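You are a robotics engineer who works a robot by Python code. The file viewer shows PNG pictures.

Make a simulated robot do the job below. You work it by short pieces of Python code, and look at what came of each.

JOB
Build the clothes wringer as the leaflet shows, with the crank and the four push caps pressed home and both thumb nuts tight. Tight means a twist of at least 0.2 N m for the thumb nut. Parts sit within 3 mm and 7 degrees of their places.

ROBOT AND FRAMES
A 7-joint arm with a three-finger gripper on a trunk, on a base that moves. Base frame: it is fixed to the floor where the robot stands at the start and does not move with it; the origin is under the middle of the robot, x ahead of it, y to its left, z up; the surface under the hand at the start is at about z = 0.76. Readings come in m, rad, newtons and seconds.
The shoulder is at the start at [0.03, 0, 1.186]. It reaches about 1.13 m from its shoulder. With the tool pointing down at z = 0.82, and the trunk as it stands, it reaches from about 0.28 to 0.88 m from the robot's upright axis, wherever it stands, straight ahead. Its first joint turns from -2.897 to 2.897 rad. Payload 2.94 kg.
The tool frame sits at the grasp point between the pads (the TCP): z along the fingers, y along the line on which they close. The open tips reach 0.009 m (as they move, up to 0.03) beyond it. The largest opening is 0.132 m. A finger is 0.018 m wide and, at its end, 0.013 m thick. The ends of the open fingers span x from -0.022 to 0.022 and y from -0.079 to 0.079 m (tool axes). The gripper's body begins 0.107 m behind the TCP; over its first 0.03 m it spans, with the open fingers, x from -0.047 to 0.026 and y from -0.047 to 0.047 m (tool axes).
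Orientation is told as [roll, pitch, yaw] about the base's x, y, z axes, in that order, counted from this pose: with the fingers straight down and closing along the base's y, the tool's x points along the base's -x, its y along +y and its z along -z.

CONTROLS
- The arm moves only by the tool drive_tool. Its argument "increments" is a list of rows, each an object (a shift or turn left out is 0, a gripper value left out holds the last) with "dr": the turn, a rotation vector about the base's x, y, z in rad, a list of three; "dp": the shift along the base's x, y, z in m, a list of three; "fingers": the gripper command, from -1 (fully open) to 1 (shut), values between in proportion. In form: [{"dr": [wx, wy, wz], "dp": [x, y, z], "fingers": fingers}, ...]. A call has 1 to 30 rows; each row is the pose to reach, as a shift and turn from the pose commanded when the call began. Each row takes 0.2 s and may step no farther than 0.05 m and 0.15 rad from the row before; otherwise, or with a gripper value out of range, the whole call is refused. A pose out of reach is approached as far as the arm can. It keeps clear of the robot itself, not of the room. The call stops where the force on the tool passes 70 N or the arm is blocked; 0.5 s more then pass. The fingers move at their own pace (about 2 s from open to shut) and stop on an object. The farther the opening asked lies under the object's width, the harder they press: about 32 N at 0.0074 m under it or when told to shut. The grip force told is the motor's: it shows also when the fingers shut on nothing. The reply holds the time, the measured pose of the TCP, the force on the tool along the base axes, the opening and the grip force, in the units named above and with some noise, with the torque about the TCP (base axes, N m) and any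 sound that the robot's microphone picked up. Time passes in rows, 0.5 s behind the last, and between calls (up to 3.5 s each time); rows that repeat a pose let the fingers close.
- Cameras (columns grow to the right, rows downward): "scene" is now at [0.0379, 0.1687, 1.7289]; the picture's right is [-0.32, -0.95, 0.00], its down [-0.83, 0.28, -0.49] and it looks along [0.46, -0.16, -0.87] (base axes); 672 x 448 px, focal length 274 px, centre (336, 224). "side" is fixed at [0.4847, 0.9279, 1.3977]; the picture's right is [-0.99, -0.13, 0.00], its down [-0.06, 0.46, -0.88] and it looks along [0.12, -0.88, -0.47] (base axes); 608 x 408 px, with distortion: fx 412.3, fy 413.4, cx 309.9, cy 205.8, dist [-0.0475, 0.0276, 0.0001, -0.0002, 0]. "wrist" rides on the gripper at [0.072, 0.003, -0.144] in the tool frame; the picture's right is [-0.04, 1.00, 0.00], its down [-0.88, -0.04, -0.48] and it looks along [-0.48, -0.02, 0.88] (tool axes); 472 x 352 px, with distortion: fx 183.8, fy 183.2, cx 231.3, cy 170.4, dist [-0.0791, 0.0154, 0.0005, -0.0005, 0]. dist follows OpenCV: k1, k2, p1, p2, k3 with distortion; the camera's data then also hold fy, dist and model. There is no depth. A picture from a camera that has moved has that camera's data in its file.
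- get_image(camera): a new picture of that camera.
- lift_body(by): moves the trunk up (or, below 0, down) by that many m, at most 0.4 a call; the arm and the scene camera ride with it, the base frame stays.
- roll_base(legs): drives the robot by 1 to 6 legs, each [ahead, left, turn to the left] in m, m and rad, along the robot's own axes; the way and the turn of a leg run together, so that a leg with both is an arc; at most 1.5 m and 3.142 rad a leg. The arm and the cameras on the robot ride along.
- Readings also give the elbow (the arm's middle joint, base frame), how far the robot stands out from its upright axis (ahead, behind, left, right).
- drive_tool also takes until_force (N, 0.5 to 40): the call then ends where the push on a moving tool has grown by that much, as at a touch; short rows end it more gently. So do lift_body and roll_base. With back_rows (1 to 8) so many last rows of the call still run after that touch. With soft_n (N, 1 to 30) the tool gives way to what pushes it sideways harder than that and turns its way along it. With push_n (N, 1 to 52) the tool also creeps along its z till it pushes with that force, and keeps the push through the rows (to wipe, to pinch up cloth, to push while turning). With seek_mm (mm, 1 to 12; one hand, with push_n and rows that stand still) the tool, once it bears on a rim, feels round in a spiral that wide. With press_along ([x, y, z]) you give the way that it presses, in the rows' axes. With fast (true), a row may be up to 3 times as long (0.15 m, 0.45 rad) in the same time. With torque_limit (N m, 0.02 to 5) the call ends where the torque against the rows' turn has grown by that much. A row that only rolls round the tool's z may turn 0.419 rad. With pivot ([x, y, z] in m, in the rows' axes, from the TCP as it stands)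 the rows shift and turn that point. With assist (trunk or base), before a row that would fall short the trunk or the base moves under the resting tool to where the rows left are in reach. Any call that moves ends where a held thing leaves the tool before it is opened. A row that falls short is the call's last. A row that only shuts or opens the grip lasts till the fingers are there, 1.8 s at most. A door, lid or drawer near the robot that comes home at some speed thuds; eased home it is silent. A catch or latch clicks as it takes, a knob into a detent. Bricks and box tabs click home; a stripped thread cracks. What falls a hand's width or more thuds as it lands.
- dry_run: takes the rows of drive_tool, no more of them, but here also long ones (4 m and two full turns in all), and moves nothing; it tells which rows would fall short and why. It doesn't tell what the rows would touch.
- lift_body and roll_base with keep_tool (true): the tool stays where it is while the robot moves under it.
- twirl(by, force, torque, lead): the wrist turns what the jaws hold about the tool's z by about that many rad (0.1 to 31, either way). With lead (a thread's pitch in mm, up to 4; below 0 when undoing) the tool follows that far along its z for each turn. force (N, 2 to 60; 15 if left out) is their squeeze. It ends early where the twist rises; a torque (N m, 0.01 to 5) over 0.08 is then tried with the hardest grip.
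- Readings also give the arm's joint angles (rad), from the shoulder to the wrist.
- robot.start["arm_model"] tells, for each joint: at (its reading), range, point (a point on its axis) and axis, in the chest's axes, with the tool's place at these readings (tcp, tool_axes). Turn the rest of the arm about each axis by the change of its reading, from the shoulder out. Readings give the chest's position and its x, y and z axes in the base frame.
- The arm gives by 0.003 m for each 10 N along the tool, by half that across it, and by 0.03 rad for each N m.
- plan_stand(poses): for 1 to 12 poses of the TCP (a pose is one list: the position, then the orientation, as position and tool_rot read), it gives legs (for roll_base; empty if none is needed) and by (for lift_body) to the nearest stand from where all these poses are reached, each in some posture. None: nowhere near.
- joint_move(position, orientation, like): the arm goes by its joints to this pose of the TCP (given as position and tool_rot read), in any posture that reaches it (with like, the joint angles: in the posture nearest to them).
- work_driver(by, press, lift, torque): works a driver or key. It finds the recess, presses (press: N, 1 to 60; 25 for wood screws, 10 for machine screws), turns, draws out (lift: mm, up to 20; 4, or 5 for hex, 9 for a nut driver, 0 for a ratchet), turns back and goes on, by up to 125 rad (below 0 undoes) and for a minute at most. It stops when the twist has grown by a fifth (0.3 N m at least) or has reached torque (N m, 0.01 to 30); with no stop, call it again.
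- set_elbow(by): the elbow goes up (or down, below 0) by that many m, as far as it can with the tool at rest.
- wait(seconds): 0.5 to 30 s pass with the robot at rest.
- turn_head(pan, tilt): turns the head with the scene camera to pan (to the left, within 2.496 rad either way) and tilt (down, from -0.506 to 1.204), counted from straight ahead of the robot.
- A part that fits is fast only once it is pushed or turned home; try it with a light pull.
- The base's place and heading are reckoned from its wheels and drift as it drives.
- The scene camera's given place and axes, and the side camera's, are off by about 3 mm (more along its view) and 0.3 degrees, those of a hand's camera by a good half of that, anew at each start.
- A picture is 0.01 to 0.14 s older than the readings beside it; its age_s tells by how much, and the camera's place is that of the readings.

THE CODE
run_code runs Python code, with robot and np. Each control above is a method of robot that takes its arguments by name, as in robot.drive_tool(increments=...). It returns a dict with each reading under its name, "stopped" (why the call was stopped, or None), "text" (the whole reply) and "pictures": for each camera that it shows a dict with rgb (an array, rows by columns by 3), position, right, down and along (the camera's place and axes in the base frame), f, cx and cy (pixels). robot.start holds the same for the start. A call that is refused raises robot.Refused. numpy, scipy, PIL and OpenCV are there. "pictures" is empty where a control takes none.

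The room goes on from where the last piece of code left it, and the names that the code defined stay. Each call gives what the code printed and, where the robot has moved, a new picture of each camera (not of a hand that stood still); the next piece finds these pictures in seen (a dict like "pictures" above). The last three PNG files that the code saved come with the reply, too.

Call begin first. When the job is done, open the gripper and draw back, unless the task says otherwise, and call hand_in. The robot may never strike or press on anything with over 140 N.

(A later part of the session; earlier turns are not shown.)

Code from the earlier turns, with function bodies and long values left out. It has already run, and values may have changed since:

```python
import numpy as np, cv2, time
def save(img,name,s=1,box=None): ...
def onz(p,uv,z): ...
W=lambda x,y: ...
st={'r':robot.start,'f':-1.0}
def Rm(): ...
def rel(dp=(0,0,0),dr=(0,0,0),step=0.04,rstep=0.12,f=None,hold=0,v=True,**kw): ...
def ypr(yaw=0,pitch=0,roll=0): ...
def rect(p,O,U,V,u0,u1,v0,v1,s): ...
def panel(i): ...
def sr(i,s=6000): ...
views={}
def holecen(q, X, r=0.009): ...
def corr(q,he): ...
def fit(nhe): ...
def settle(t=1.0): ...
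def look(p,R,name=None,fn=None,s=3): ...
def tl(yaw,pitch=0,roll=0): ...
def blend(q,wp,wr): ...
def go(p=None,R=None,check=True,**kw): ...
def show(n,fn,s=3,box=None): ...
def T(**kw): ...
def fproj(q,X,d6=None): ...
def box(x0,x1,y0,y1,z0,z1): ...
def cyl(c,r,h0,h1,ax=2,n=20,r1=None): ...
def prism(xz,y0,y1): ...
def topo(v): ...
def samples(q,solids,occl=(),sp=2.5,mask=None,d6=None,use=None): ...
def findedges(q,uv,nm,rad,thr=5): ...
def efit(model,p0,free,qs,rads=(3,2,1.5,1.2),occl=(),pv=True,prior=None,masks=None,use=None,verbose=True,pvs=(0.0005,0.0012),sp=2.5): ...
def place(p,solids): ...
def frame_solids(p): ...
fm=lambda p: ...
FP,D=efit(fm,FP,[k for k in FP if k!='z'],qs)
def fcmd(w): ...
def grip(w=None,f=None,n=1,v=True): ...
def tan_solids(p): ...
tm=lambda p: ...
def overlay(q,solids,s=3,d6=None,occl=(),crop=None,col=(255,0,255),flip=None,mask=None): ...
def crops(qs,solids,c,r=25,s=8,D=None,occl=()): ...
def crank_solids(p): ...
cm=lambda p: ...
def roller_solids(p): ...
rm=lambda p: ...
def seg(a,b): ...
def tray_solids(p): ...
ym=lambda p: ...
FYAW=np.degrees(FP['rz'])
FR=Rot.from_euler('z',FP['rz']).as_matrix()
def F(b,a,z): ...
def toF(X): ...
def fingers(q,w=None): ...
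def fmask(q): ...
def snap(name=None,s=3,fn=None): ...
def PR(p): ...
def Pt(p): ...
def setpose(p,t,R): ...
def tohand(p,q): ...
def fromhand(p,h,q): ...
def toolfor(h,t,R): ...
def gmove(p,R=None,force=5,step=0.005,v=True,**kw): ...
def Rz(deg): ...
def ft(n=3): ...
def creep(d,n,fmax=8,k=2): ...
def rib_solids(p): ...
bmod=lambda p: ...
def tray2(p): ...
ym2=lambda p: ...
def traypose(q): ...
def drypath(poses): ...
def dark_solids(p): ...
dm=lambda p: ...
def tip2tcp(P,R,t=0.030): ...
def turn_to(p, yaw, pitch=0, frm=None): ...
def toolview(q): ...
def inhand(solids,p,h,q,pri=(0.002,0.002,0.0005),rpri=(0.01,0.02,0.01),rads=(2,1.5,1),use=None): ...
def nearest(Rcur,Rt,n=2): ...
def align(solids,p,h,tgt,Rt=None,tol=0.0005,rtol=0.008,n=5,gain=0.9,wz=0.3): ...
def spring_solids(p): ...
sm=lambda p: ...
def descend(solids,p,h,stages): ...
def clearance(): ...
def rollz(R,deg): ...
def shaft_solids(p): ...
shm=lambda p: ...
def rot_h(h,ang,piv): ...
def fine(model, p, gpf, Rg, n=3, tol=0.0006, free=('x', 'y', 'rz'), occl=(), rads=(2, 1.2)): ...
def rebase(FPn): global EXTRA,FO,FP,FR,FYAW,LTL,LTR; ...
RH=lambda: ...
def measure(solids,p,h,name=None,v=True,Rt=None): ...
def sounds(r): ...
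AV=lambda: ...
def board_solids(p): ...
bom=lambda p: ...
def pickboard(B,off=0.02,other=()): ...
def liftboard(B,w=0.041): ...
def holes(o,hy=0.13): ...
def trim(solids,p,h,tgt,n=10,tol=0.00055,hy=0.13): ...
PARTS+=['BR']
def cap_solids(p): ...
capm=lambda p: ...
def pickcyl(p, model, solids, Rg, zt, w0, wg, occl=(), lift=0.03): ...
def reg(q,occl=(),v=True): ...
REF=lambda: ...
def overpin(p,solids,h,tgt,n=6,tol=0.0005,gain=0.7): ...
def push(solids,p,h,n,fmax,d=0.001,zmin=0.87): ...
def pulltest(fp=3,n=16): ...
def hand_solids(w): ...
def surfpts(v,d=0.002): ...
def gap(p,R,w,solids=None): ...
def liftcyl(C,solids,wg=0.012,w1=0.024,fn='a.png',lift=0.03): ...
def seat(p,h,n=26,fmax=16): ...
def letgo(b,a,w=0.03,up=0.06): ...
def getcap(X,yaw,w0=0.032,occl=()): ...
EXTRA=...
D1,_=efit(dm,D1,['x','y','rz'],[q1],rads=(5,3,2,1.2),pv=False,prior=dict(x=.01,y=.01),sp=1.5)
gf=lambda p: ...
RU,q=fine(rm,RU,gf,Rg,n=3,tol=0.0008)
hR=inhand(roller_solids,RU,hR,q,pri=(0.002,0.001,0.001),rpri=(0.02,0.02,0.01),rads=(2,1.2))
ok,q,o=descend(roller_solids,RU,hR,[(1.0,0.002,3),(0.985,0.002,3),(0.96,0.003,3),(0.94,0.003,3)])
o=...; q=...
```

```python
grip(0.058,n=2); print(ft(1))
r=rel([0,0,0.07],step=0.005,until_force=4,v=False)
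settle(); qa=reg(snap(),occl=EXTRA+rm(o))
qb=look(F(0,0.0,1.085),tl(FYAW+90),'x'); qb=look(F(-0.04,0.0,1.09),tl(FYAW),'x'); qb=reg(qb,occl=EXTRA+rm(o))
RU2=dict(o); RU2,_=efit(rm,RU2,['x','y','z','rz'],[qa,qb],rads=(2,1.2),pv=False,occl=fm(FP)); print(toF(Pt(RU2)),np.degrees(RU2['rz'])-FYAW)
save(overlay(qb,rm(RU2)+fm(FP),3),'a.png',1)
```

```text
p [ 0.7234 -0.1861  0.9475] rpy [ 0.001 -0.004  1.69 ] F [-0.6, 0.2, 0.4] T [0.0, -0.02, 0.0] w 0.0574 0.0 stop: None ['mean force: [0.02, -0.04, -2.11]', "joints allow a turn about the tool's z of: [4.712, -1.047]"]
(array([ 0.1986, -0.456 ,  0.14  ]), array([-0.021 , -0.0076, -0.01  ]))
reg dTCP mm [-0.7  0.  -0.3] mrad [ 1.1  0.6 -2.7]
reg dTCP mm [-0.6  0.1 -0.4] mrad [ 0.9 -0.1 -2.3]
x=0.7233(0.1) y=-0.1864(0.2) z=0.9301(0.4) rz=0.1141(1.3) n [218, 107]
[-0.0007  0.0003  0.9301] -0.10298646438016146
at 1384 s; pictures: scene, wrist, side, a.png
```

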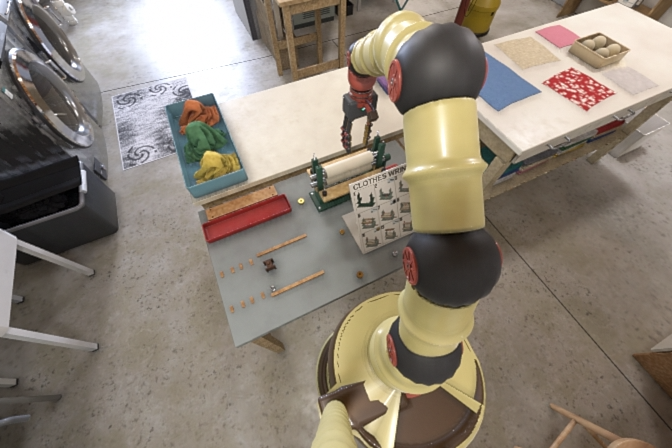

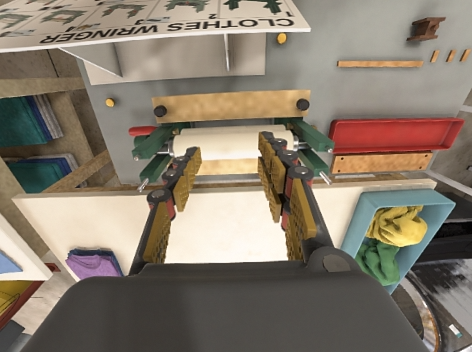

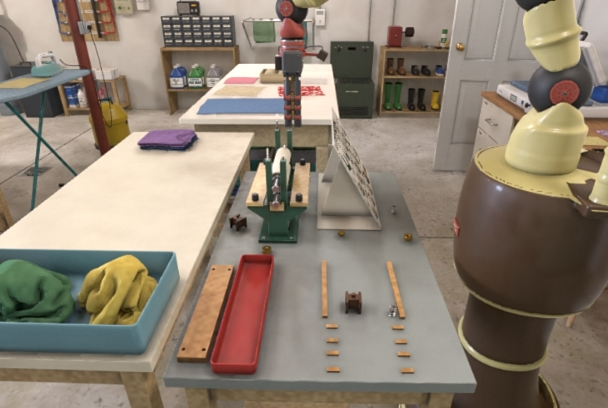

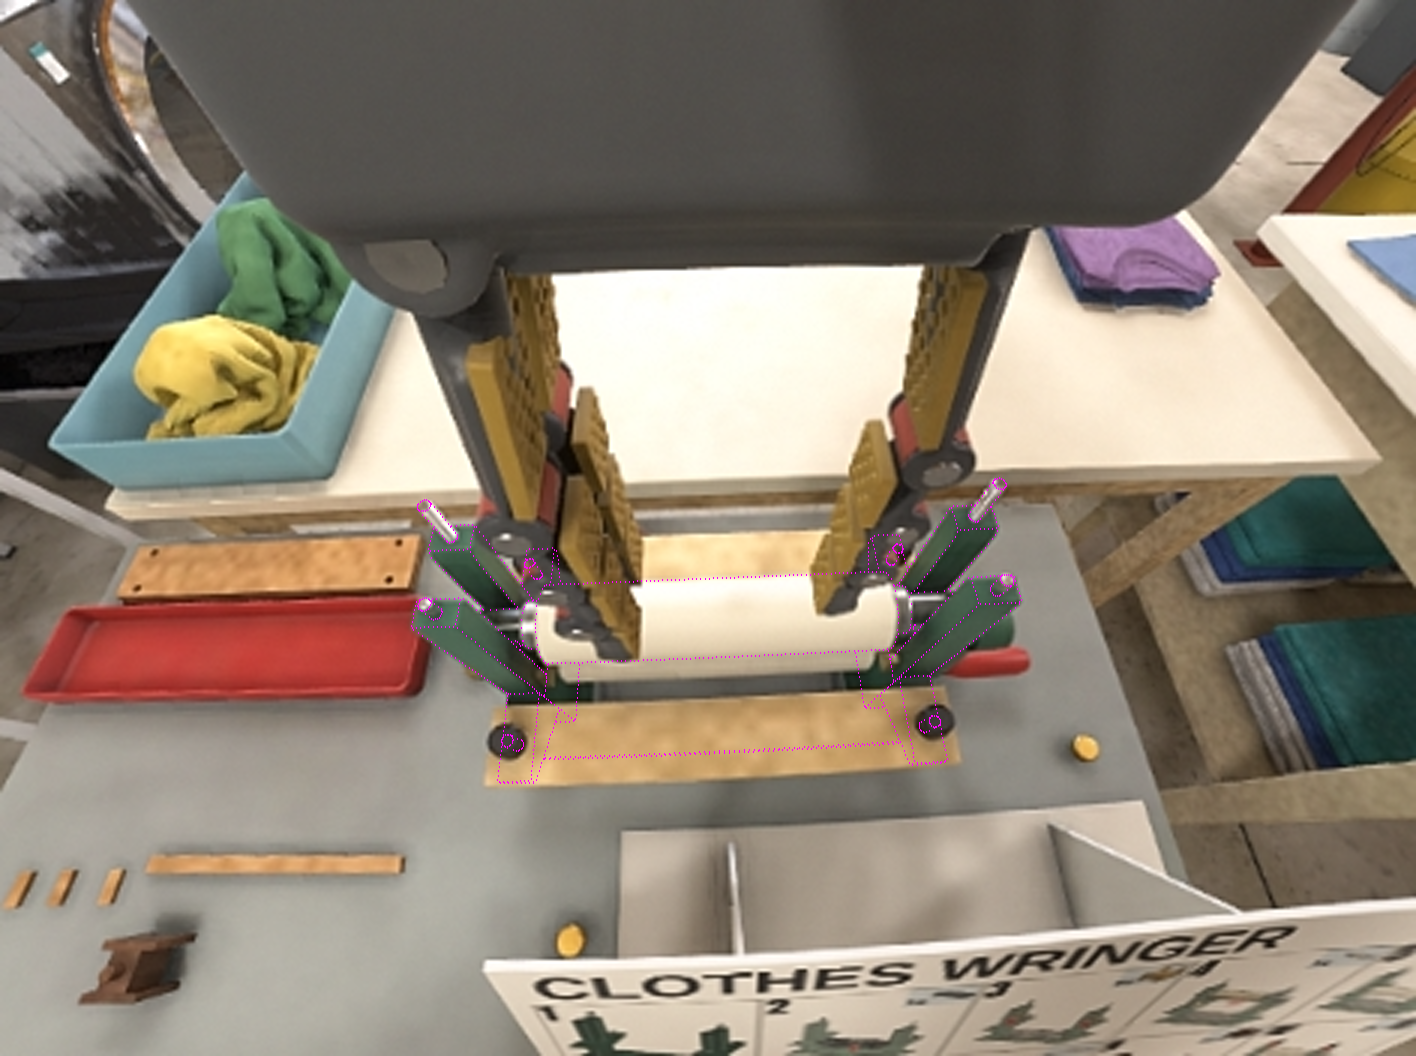

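```python
RU=RU2; EXTRA=EXTRA+rm(RU)
go([0.56,0.08,1.10],tl(FYAW),v=False)
grip(0.046,v=False)
ya=np.degrees(D1['rz'])+180
go([D1['x'],D1['y'],1.0],tl(60),v=False)
go([D1['x'],D1['y'],0.88],tl(ya),v=False)
def getblock(D,k=180,occl=(),zt=0.8115):
    settle(); q=snap(); D,_=efit(dm,D,['x','y','rz'],[q],rads=(4,3,2,1.2),pv=False,sp=1.5,occl=occl,prior=dict(x=.01,y=.01))
    gf=lambda p:np.array([p['x'],p['y'],zt])
    Rg=tl(np.degrees(D['rz'])+k)
    D,q=fine(dm,D,lambda p:gf(p)+[0,0,0.028],Rg,n=2,tol=0.001,occl=occl)
    Rg=tl(np.degrees(D['rz'])+k)
    D,q=fine(dm,D,gf,Rg,n=3,tol=0.0008,occl=occl)
    save(crops([q],dm(D),Pt(D)+[0,0,0.02],r=45,s=6),'a.png',1); print(np.degrees(D['rz']))
    return D,q
D1,q=getblock(D1)
```

```text
x=0.4817(0.1) y=0.2084(0.2) rz=-1.4754(10.5) n [231]
err mm [  0.9   1.2 -39.6] mrad [-4.  2.  0.]
err mm [-0.4 -0.6  0.3] mrad [-4.  1.  0.]
err mm [ -0.4  -0.6 -27.8] mrad [-4.  1.  1.]
err mm [-0.1 -0.4 -0.4] mrad [-4.  1.  0.]
-84.72898231359878
at 1404 s; pictures: scene, wrist, side, a.png
```

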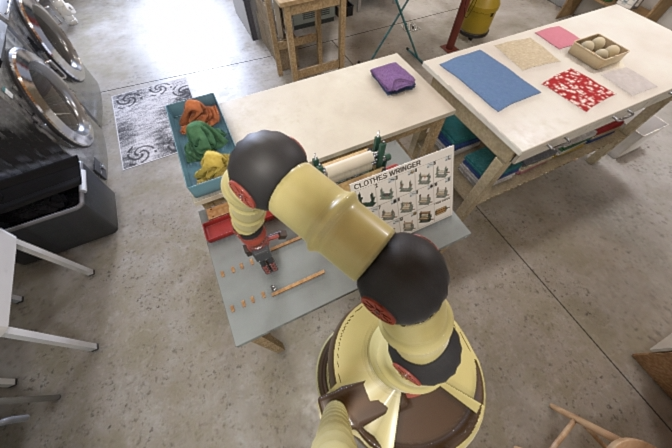

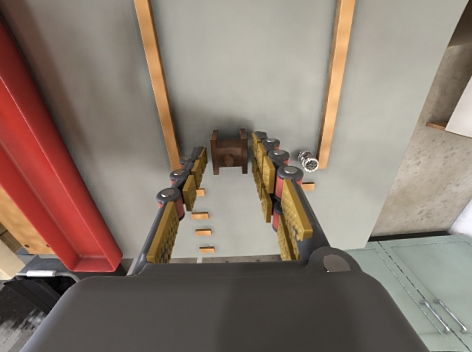

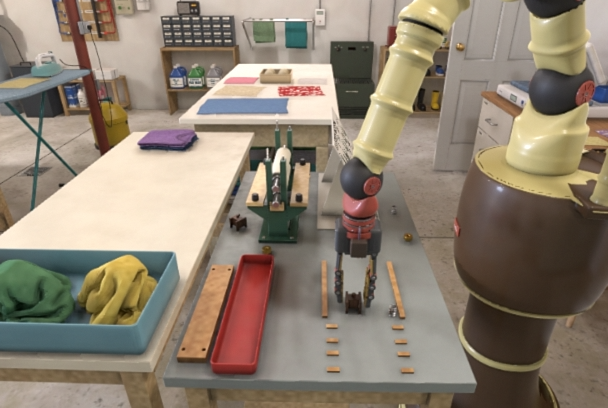

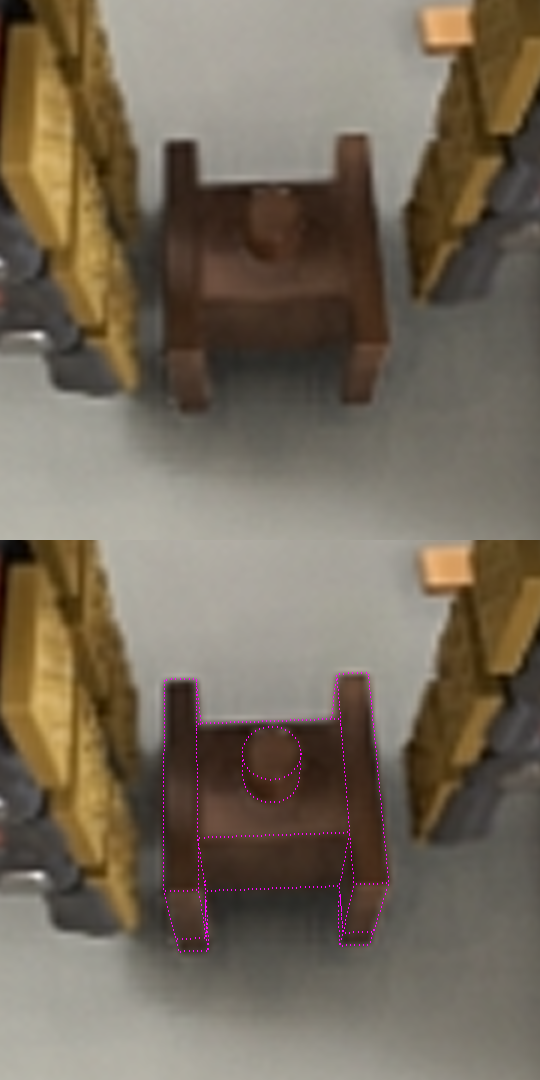

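```python
def liftblock(D):
    grip(0.037,v=False); grip(0.0285,n=2); settle(); q=snap()
    h0=tohand(D,q); print(h0[0]); h0[0][1]=-0.0003
    r=rel([0,0,0.03],step=0.005,v=False,until_force=4); settle(); q=snap()
    h=inhand(dark_solids,D,h0,q,pri=(0.001,0.0005,0.0005),rpri=(0.01,0.02,0.02),rads=(2,1.2)); print(h[1].round(3))
    return h
hD=liftblock(D1)
go([D1['x'],D1['y'],1.12],tl(80),v=False)
go([0.62,0.0,1.13],tl(30),v=False)
go(F(0,-0.13,1.12),tl(FYAW),v=False)
go(F(0,-0.13,1.095),tl(FYAW),v=False)
settle(); q=snap(); hD=inhand(dark_solids,D1,hD,q,pri=(0.001,0.0005,0.0005),rpri=(0.01,0.02,0.02),rads=(2,1.2))
q,o=align(dark_solids,D1,hD,F(0,-0.1301,1.04),n=3,tol=0.0007,rtol=0.012)
save(crops([q],dm(o)+fm(FP),Pt(o),r=60,s=6),'a.png',1)
```

```text
p [0.4819 0.2092 0.8127] rpy [ 0.002 -0.001  1.667] F [0.3, 0.1, 0.2] T [-0.02, -0.02, 0.04] w 0.0349 23.8 stop: None ['mean force: [-0.3, -0.02, 0.77]', "joints allow a turn about the tool's z of: [4.014, -1.92]"]
[ 0.0009 -0.      0.0533]
x=0.0003(0.3) y=-0.0002(0.2) z=0.0532(0.5) rx=-0.0038(7.0) ry=0.0033(10.3) rz=-0.0066(7.9) n [250]
[[ 1.    -0.002 -0.005]
 [-0.002 -1.    -0.003]
 [-0.005  0.003 -1.   ]]
x=0.0004(0.3) y=-0.0003(0.2) z=0.0534(0.5) rx=-0.0094(6.1) ry=0.0008(10.6) rz=0.0084(8.0) n [248]
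obj in frame [-0.0028 -0.1296  1.042 ] rot mrad [ 5.  7. -9.] F [ 0.1 -0.1  0.1] T [-0.02  0.03  0.  ]
obj in frame [-0.0007 -0.13    1.0396] rot mrad [ 4.  1. -0.] F [ 0.1  0.1 -0.1] T [-0.01  0.02 -0.01]
obj in frame [ 0.0001 -0.1311  1.0406] rot mrad [ 4.  0. -1.] F [-0.  -0.1 -0.4] T [ 0.02  0.01 -0.02]
obj in frame [-0.     -0.1299  1.0396] rot mrad [ 3.  1. -0.] F [0.1 0.1 0. ] T [ 0.02 -0.01 -0.01]
at 1424 s; pictures: scene, wrist, side, a.png
```

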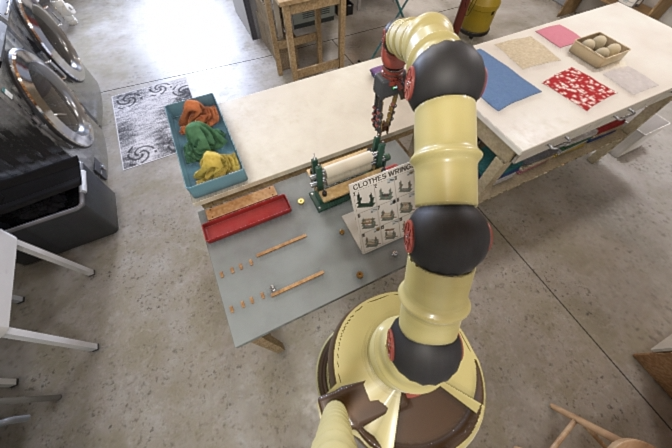

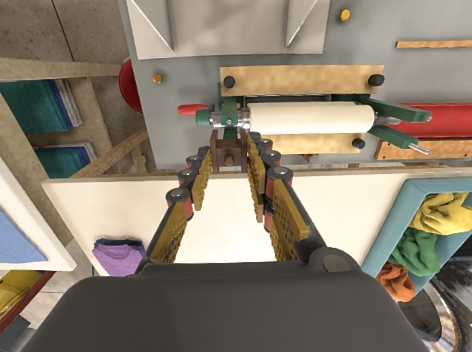

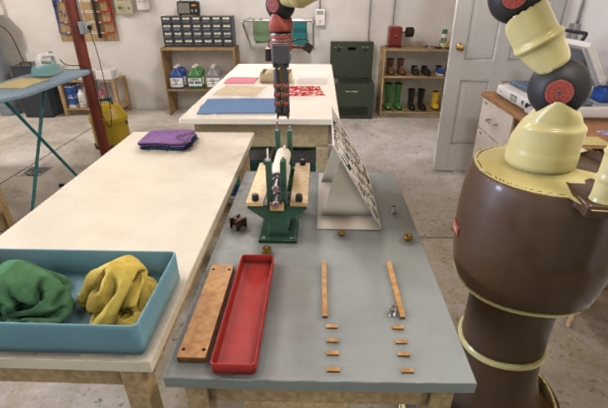

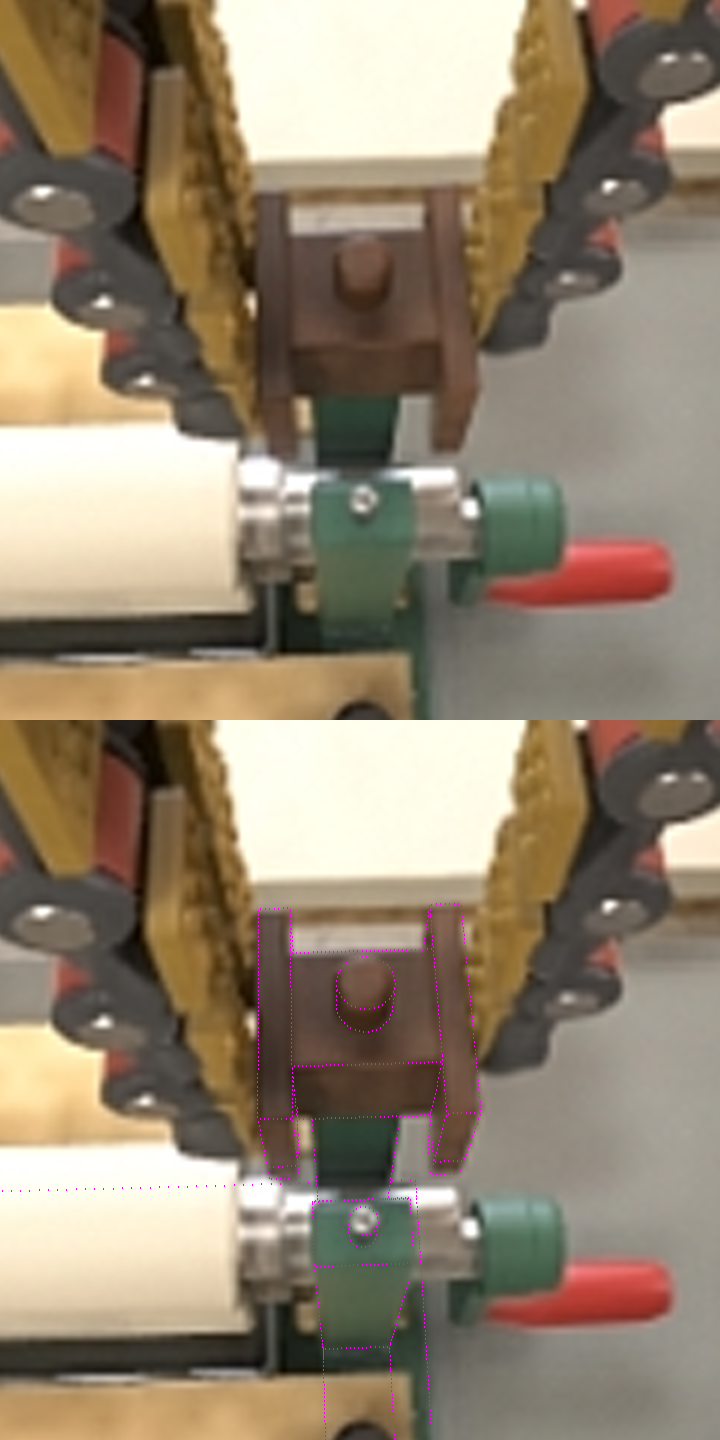

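```python
ok,q,o=descend(dark_solids,D1,hD,[(1.005,0.003,2.5)])
q,o=overpin(D1,dark_solids,hD,[0,-0.1301,1.004],n=4,tol=0.0005)
ok,q,o=descend(dark_solids,D1,hD,[(0.996,0.001,2.5),(0.988,0.001,2.5),(0.975,0.002,2.5),(0.955,0.002,2.5),(0.94,0.002,2.5)]); print(ok)
save(crops([q],dm(o)+fm(FP),Pt(o),r=60,s=6),'a.png',1)
```

```text
obj in frame [-0.0007 -0.1302  1.0041] rot mrad [ 5. -0. -1.] F [-0.  -0.1 -0.3] T [-0.   -0.01  0.  ]
obj in frame [-0.0007 -0.1302  1.0042] rot mrad [ 5. -0. -1.] F [ 0.3  0.3 -0.3] T [0.   0.02 0.01]
obj in frame [ 0.0004 -0.13    1.0037] rot mrad [5. 1. 0.] F [ 0.1 -0.  -0.2] T [-0.03  0.    0.04]
obj in frame [ 0.     -0.1297  0.9982] rot mrad [ 3. -0. -0.] F [-0.4 -0.2 -0.2] T [-0.03 -0.02  0.  ]
obj in frame [-0.0004 -0.1304  0.9871] rot mrad [ 3.  0. -0.] F [0.5 0.  0.2] T [-0.01 -0.04  0.03]
obj in frame [-0.0002 -0.13    0.9755] rot mrad [ 1.  1. -2.] F [ 0.8 -2.4  0.6] T [-0.08 -0.04 -0.06]
obj in frame [-0.0002 -0.1299  0.9544] rot mrad [ 5.  0. -2.] F [ 2.4 -0.2  0.4] T [-0.   -0.04 -0.04]
obj in frame [-0.0003 -0.1298  0.9405] rot mrad [ 3.  1. -2.] F [ 1.8 -1.8  0.6] T [-0.01  0.01 -0.06]
True
at 1445 s; pictures: scene, wrist, side, a.png
```

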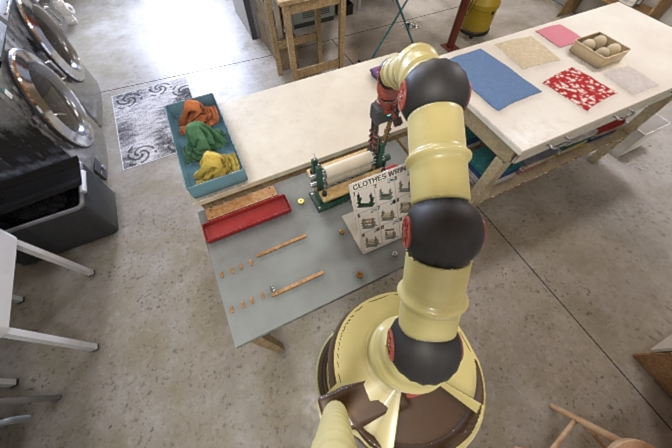

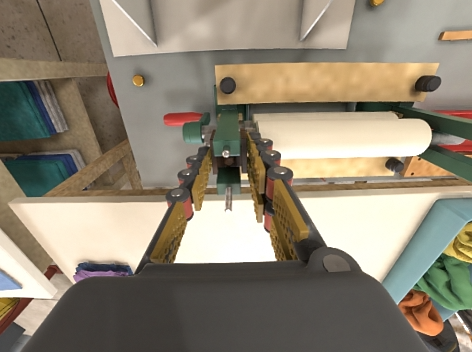

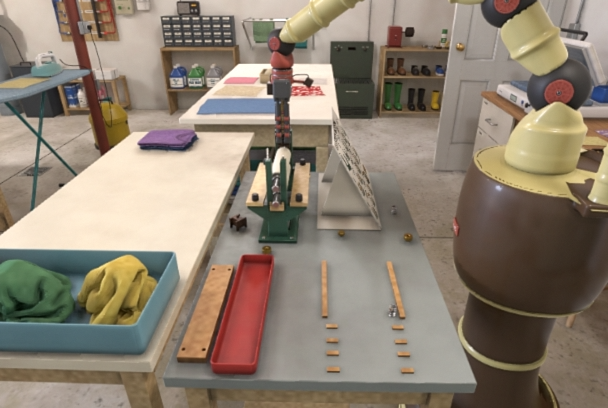

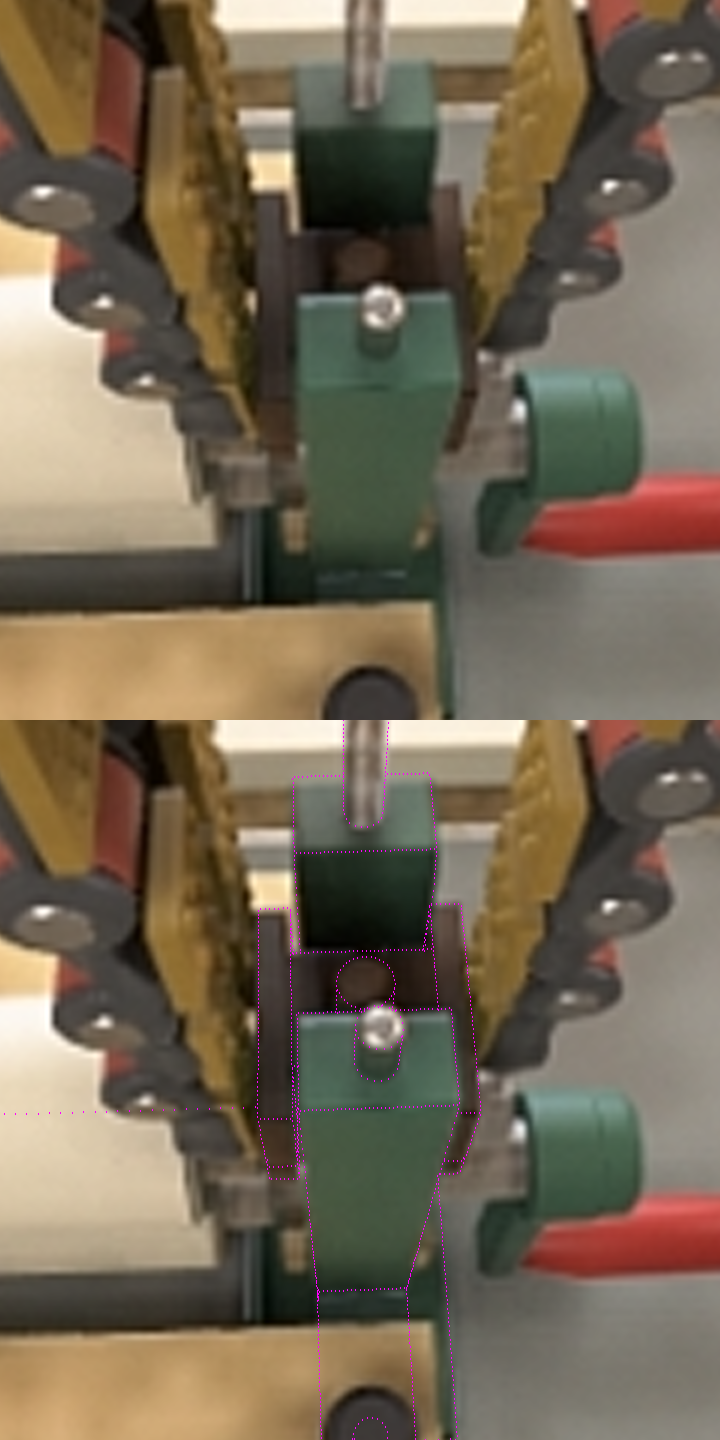

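```python
def settle_down(solids,p,h,n=18,fz=2.0,zmin=0,c=0.0002):
    for i in range(n):
        f=np.array(st['r']['mean force'])@FR
        d=np.r_[np.clip(f[:2]*c,-0.0005,0.0005)*(np.abs(f[:2])>0.7),-0.001]
        rel(FR@d,v=False); q,o=measure(solids,p,h)
        if st['r']['mean force'][2]>fz or o['z']<zmin: break
    return q,o
q,o=settle_down(dark_solids,D1,hD,zmin=0.926)
```

```text
obj in frame [-0.0004 -0.1299  0.9396] rot mrad [ 4.  0. -2.] F [3.1 0.3 0.5] T [-0.   -0.03  0.01]
obj in frame [ 0.0001 -0.1298  0.9384] rot mrad [ 3.  1. -1.] F [-0.1 -0.2 -0.7] T [ 0.    0.01 -0.04]
obj in frame [ 0.     -0.1298  0.9374] rot mrad [ 2.  1. -2.] F [ 0.1 -1.8 -0.1] T [-0.03  0.01 -0.02]
obj in frame [-0.0003 -0.1298  0.9367] rot mrad [ 4.  1. -2.] F [ 1.1 -0.3  0.5] T [ 0.02 -0.03 -0.07]
obj in frame [ 0.0003 -0.1298  0.9357] rot mrad [ 3.  2. -1.] F [ 0.2 -0.4 -0.2] T [0.   0.02 0.  ]
obj in frame [ 0.0005 -0.1305  0.9346] rot mrad [ 3.  2. -1.] F [-0.1 -0.1 -0.3] T [-0.03  0.   -0.05]
obj in frame [ 0.0004 -0.1305  0.9347] rot mrad [ 3.  2. -1.] F [ 0.2  0.1 -0.1] T [ 0.03 -0.01 -0.03]
obj in frame [ 0.0002 -0.1303  0.9332] rot mrad [ 4.  1. -1.] F [ 0.2  0.1 -0.2] T [-0.   -0.01  0.03]
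obj in frame [ 0.0001 -0.1304  0.9318] rot mrad [ 3.  2. -1.] F [ 0.1  0.1 -0. ] T [ 0.01 -0.    0.  ]
obj in frame [ 0.0007 -0.1303  0.931 ] rot mrad [ 4.  1. -1.] F [-0.3 -0.1 -0.1] T [-0.02 -0.01  0.01]
obj in frame [ 0.0002 -0.1304  0.9303] rot mrad [ 4.  2. -1.] F [-0.1  0.3  1.4] T [ 0.08  0.02 -0.02]
obj in frame [ 0.001  -0.1305  0.9306] rot mrad [ 4.  2. -1.] F [-0.6  0.1  4.2] T [0.04 0.04 0.  ]
at 1461 s; pictures: scene, wrist, side
```

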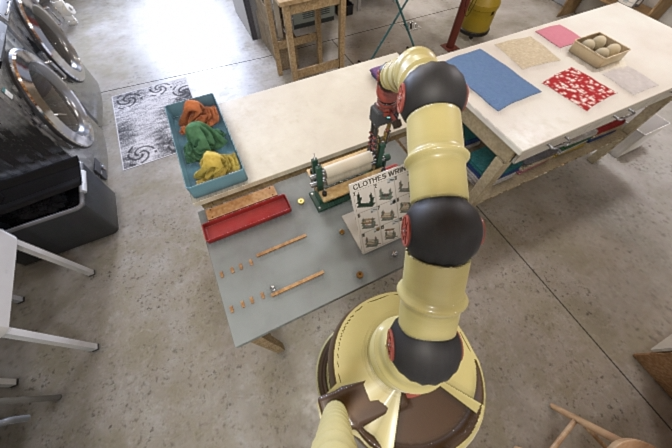

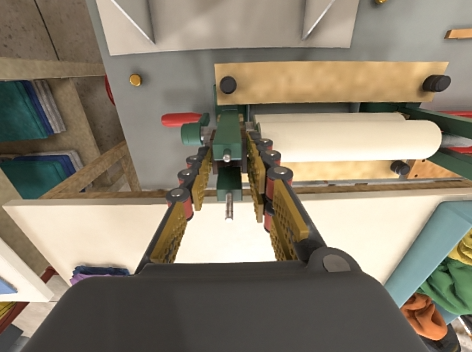

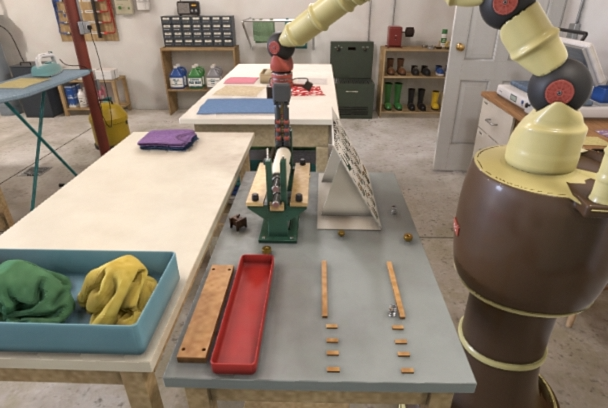

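```python
rel([0,0,0.001],v=False)
grip(0.040,n=2); print(ft(1))
r=rel([0,0,0.07],step=0.004,until_force=4,v=False)
settle(); qa=reg(snap(),occl=EXTRA+dm(o))
DR=dict(o); DR.update(rx=0,ry=0); DR,_=efit(dm,DR,['x','y','z'],[qa],rads=(1.5,1),pv=False,occl=fm(FP),sp=1,prior=dict(x=.0005,y=.0005)); print(toF(Pt(DR)))
save(crops([qa],dm(DR)+fm(FP),Pt(DR)+[0,0,0.03],r=40,s=8),'a.png',1)
go(F(0,-0.13,1.09),tl(FYAW),v=False)
D2=dict(D1); D2.update(x=0.83,y=-0.10,rz=0)
q=views['db2']; 
for nm,px in dict(a=(1030,665),b=(1132,670)).items(): pass
save(overlay(q,[],3),'b.png',1)
```

```text
p [ 0.7411 -0.3164  0.9834] rpy [-0.005 -0.002  0.123] F [-0.5, 0.7, -0.7] T [0.01, 0.01, -0.02] w 0.0401 0.1 stop: None ['mean force: [-0.46, -0.23, 0.89]', "joints allow a turn about the tool's z of: [3.316, -2.443]"]
(array([ 0.1949, -0.3146, -0.15  ]), array([-0.0012, -0.0099,  0.04  ]))
reg dTCP mm [-1.6  0.7 -0.5] mrad [ 0.5 -0.4 -2.6]
x=0.7400(0.4) y=-0.3161(0.1) z=0.9307(1.2) n [230]
[ 0.001  -0.1305  0.9307]
at 1470 s; pictures: scene, wrist, side, a.png, b.png
```

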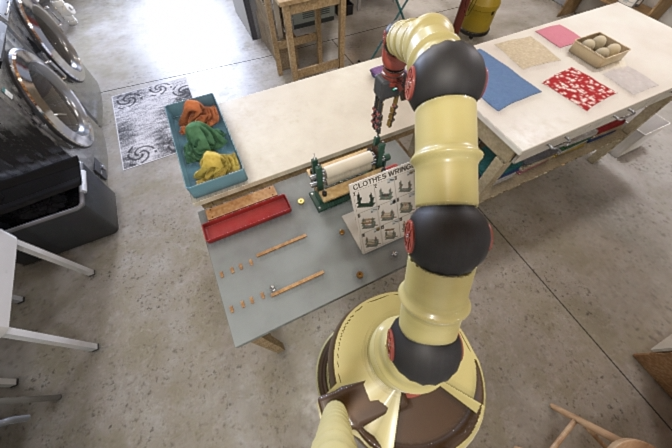

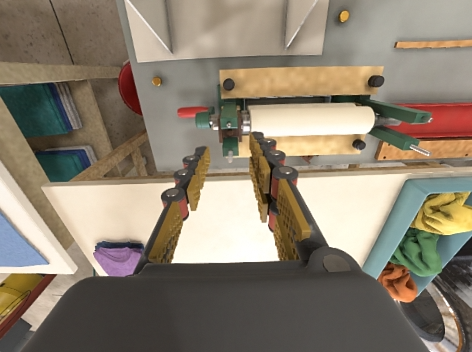

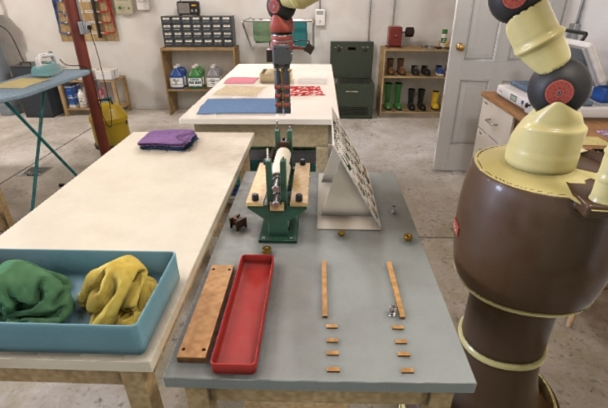

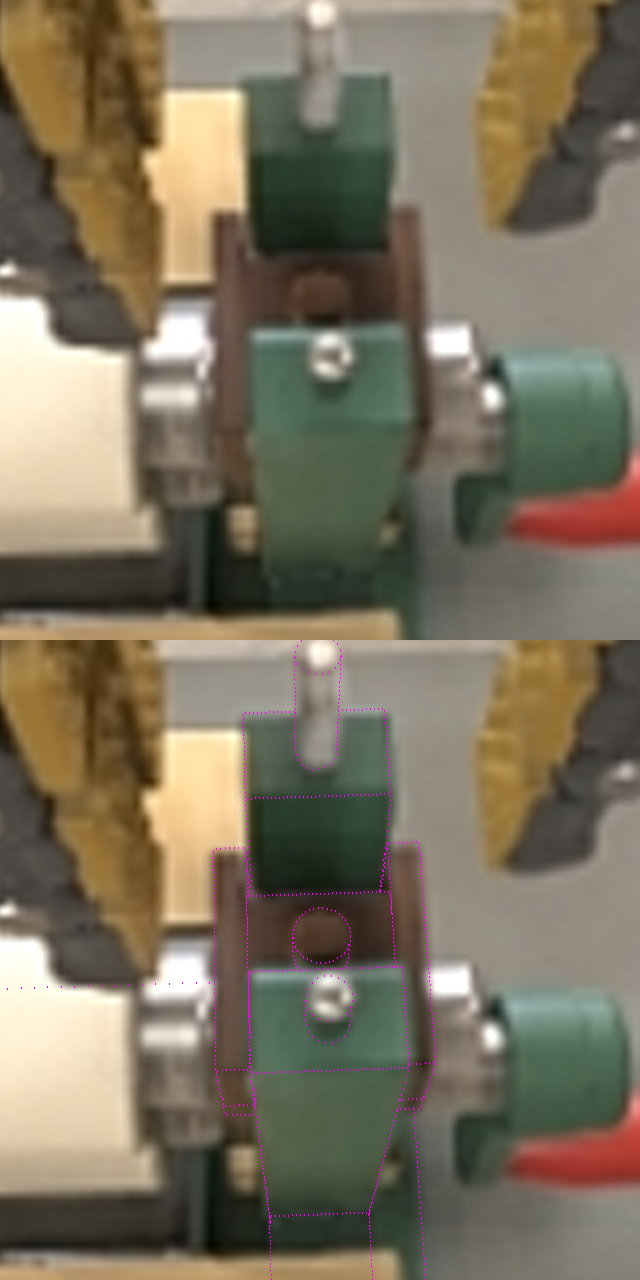

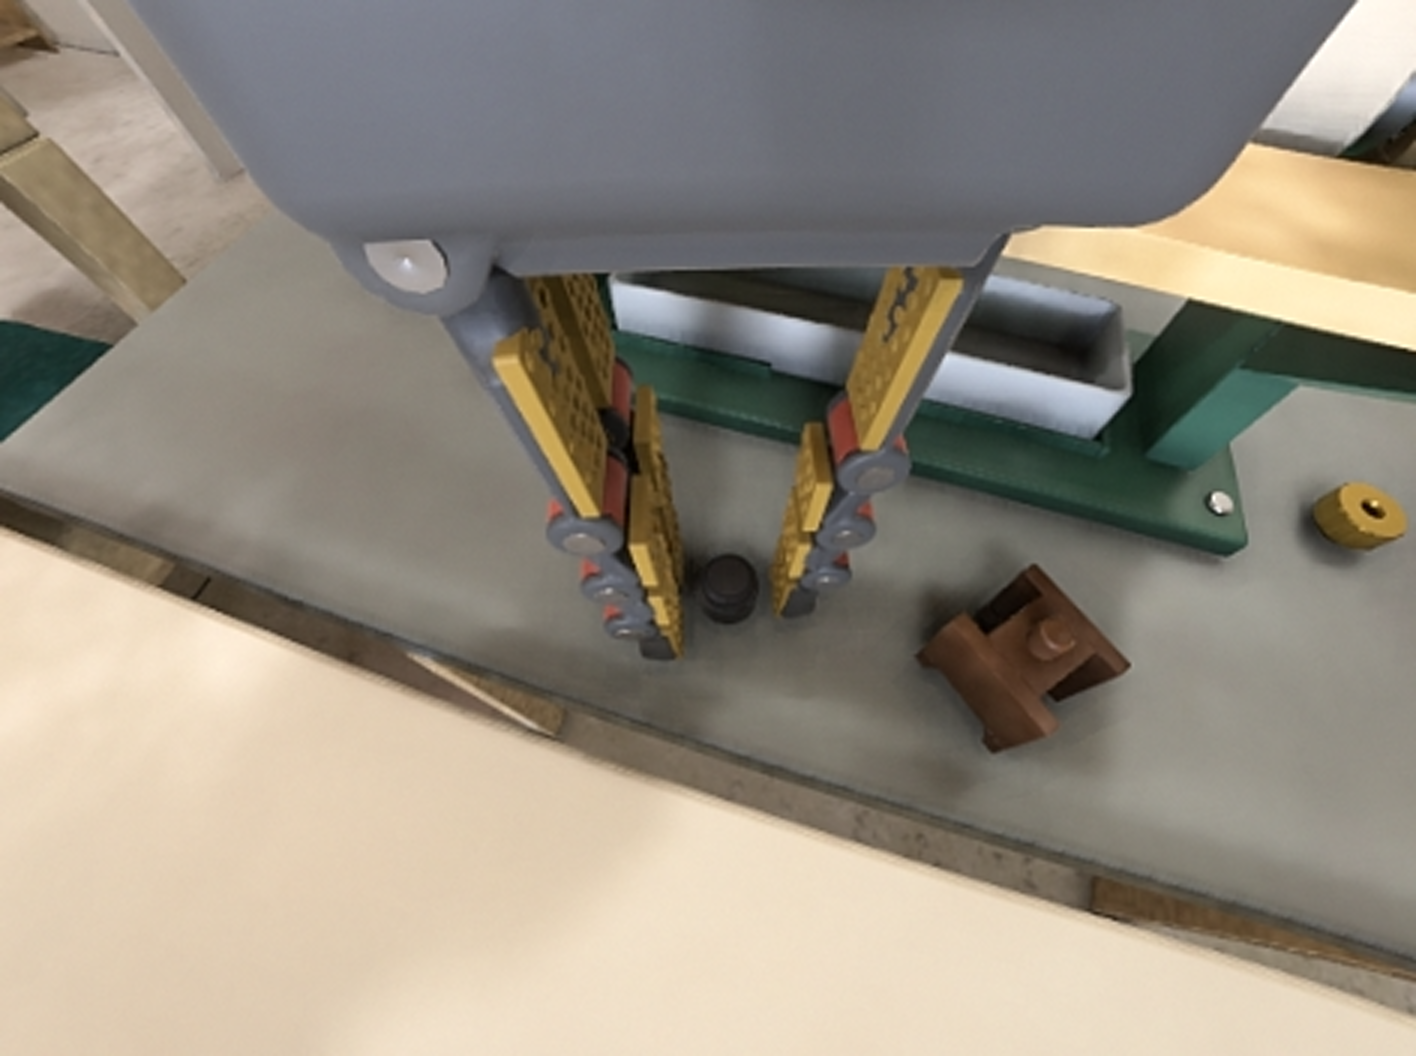

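```python
EXTRA=EXTRA+dm(DR); PARTS.append('DR')
q=views['db2']
A_=onz(q,W(1034,564),0.7938);B_=onz(q,W(1130,663),0.7938);P_=onz(q,W(1057,633),0.8026)
print(A_,B_,P_,np.linalg.norm(A_-B_))
D2=dict(D1); D2.update(x=P_[0],y=P_[1],rz=np.arctan2(*(B_-A_)[[1,0]]))
D2,_=efit(dm,D2,['x','y','rz'],[q],rads=(3,2,1.2),pv=False,sp=1.5); print(toF(Pt(D2)),np.degrees(D2['rz'])-FYAW)
save(crops([q],dm(D2),Pt(D2)+[0,0,0.02],r=45,s=6),'a.png',1)
for k in (0,-180):
    y=np.degrees(D2['rz'])+k
    for roll in(0,5,-5,10,-10):
        R=tl(y,0,roll); p=tip2tcp([D2['x'],D2['y'],0.7815],R)
        print(round(y),roll,R[:,2].round(2),gap(p,R,0.044))
```

```text
[ 0.8175 -0.1064  0.7938] [ 0.8373 -0.0759  0.7938] [ 0.8417 -0.1007  0.8026] 0.03633501276335095
x=0.8415(0.1) y=-0.1005(0.1) rz=0.9774(5.1) n [379]
[0.1267 0.0719 0.76  ] 49.36236198623203
56 0 [ 0.  0. -1.] {'two': 8.0, 'thumb': 51.0, 'two_up': -4.0, 'thumb_up': 50.0, 'palm': 31.0, 'body': 37.0, 'cam': 29.0}
56 5 [-0.07  0.05 -1.  ] {'two': 4.0, 'thumb': 53.0, 'two_up': -4.0, 'thumb_up': 55.0, 'palm': 37.0, 'body': 49.0, 'cam': 39.0}
56 -5 [ 0.07 -0.05 -1.  ] {'two': 10.0, 'thumb': 45.0, 'two_up': -4.0, 'thumb_up': 43.0, 'palm': 20.0, 'body': 25.0, 'cam': 18.0}
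56 10 [-0.14  0.1  -0.98] {'two': 5.0, 'thumb': 56.0, 'two_up': 2.0, 'thumb_up': 60.0, 'palm': 37.0, 'body': 58.0, 'cam': 50.0}
56 -10 [ 0.14 -0.1  -0.98] {'two': 8.0, 'thumb': 40.0, 'two_up': -5.0, 'thumb_up': 35.0, 'palm': 12.0, 'body': 11.0, 'cam': 7.0}
-124 0 [ 0.  0. -1.] {'two': 43.0, 'thumb': 8.0, 'two_up': 43.0, 'thumb_up': -2.0, 'palm': 32.0, 'body': 37.0, 'cam': 59.0}
-124 5 [ 0.07 -0.05 -1.  ] {'two': 37.0, 'thumb': 10.0, 'two_up': 36.0, 'thumb_up': -4.0, 'palm': 20.0, 'body': 25.0, 'cam': 48.0}
-124 -5 [-0.07  0.05 -1.  ] {'two': 46.0, 'thumb': 7.0, 'two_up': 48.0, 'thumb_up': 4.0, 'palm': 36.0, 'body': 49.0, 'cam': 59.0}
-124 10 [ 0.14 -0.1  -0.98] {'two': 32.0, 'thumb': 8.0, 'two_up': 28.0, 'thumb_up': -5.0, 'palm': 12.0, 'body': 11.0, 'cam': 37.0}
-124 -10 [-0.14  0.1  -0.98] {'two': 49.0, 'thumb': 12.0, 'two_up': 52.0, 'thumb_up': 9.0, 'palm': 35.0, 'body': 58.0, 'cam': 63.0}
at 1470 s; pictures: a.png
```

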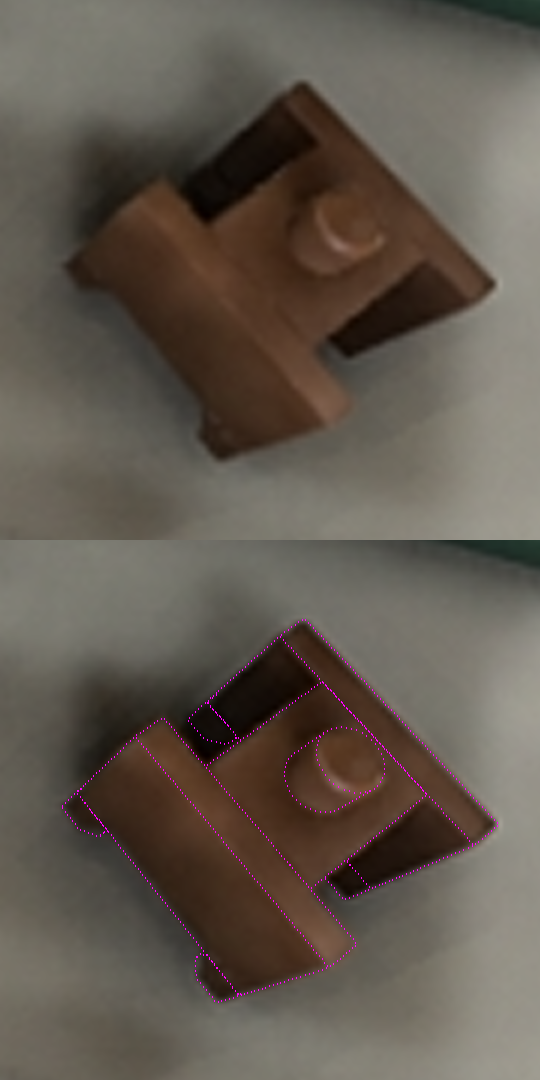

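```python
for z in(0.76,0.78,0.80,0.82):
    print(z,[toF(onz(views['db2'],W(*p),z))[:2] for p in((300,648),(900,893))],[toF(onz(views['d1'],W(*p),z))[:2] for p in((300,595),(800,890))])
CREAM=np.array([F(b,a,z) for b in(0.182,0.4) for a in(-0.5,0.8) for z in(0.75,0.80)])
y=np.degrees(D2['rz'])-180
for pitch in(0,6,-6,10,-10):
    R=tl(y,pitch); p=tip2tcp([D2['x'],D2['y'],0.7815],R)
    print(round(y),pitch,R[:,2].round(2),gap(p,R,0.044),gap(p,R,0.044,[CREAM])['two'])
```

```text
0.76 [array([ 0.1895, -0.1547]), array([0.1974, 0.0542])] [array([ 0.194 , -0.1465]), array([0.1885, 0.2345])]
0.78 [array([ 0.1902, -0.137 ]), array([0.1973, 0.0483])] [array([ 0.1934, -0.1274]), array([0.1883, 0.2315])]
0.8 [array([ 0.191 , -0.1194]), array([0.1972, 0.0424])] [array([ 0.1928, -0.1083]), array([0.188 , 0.2285])]
0.82 [array([ 0.1918, -0.1018]), array([0.1971, 0.0366])] [array([ 0.1922, -0.0892]), array([0.1877, 0.2255])]
-124 0 [ 0.  0. -1.] {'two': 43.0, 'thumb': 8.0, 'two_up': 43.0, 'thumb_up': -2.0, 'palm': 32.0, 'body': 37.0, 'cam': 59.0} 7.0
-124 6 [ 0.06  0.09 -0.99] {'two': 37.0, 'thumb': 8.0, 'two_up': 36.0, 'thumb_up': -4.0, 'palm': 28.0, 'body': 24.0, 'cam': 57.0} 7.0
-124 -6 [-0.06 -0.09 -0.99] {'two': 46.0, 'thumb': 8.0, 'two_up': 48.0, 'thumb_up': 4.0, 'palm': 31.0, 'body': 41.0, 'cam': 55.0} 6.0
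-124 10 [ 0.1   0.14 -0.98] {'two': 34.0, 'thumb': 7.0, 'two_up': 30.0, 'thumb_up': -5.0, 'palm': 20.0, 'body': 16.0, 'cam': 56.0} 7.0
-124 -10 [-0.1  -0.14 -0.98] {'two': 47.0, 'thumb': 11.0, 'two_up': 51.0, 'thumb_up': 8.0, 'palm': 32.0, 'body': 47.0, 'cam': 60.0} 5.0
at 1470 s; pictures: none, as the robot has not moved
```

```python
grip(0.044,v=False)
go(F(0.07,0.0,1.085),tl(FYAW-30),v=False)
y=np.degrees(D2['rz'])-180; Rg=tl(y,-9)
go(F(0.125,0.072,1.04),tl(-75),v=False)
gf=lambda p:tip2tcp([p['x'],p['y'],0.7825],Rg)
go(gf(D2)+[0.008,0,0.17],Rg,v=False); clearance()
settle(); q=snap(); D2,_=efit(dm,D2,['x','y','rz'],[q],rads=(4,3,2,1.2),pv=False,sp=1.5,occl=fm(FP)+EXTRA,prior=dict(x=.01,y=.01))
save(overlay(q,dm(D2),3),'b.png',1)
print([min(gap(gf(D2)+[0.004,0,dz],Rg,0.044).values()) for dz in(0.15,0.12,0.09,0.06,0.03,0)])
```

```text
forearm axis to leaflet top 0.298, hand axis 0.304 joints [-0.009, 1.042, 0.188, 0.691, -0.136, 1.307, 2.224]
x=0.8424(0.3) y=-0.1005(0.4) rz=0.9561(17.6) n [194]
[39.0, 20.0, 7.0, 9.0, 11.0, 11.0]
at 1479 s; pictures: scene, wrist, side, b.png
```

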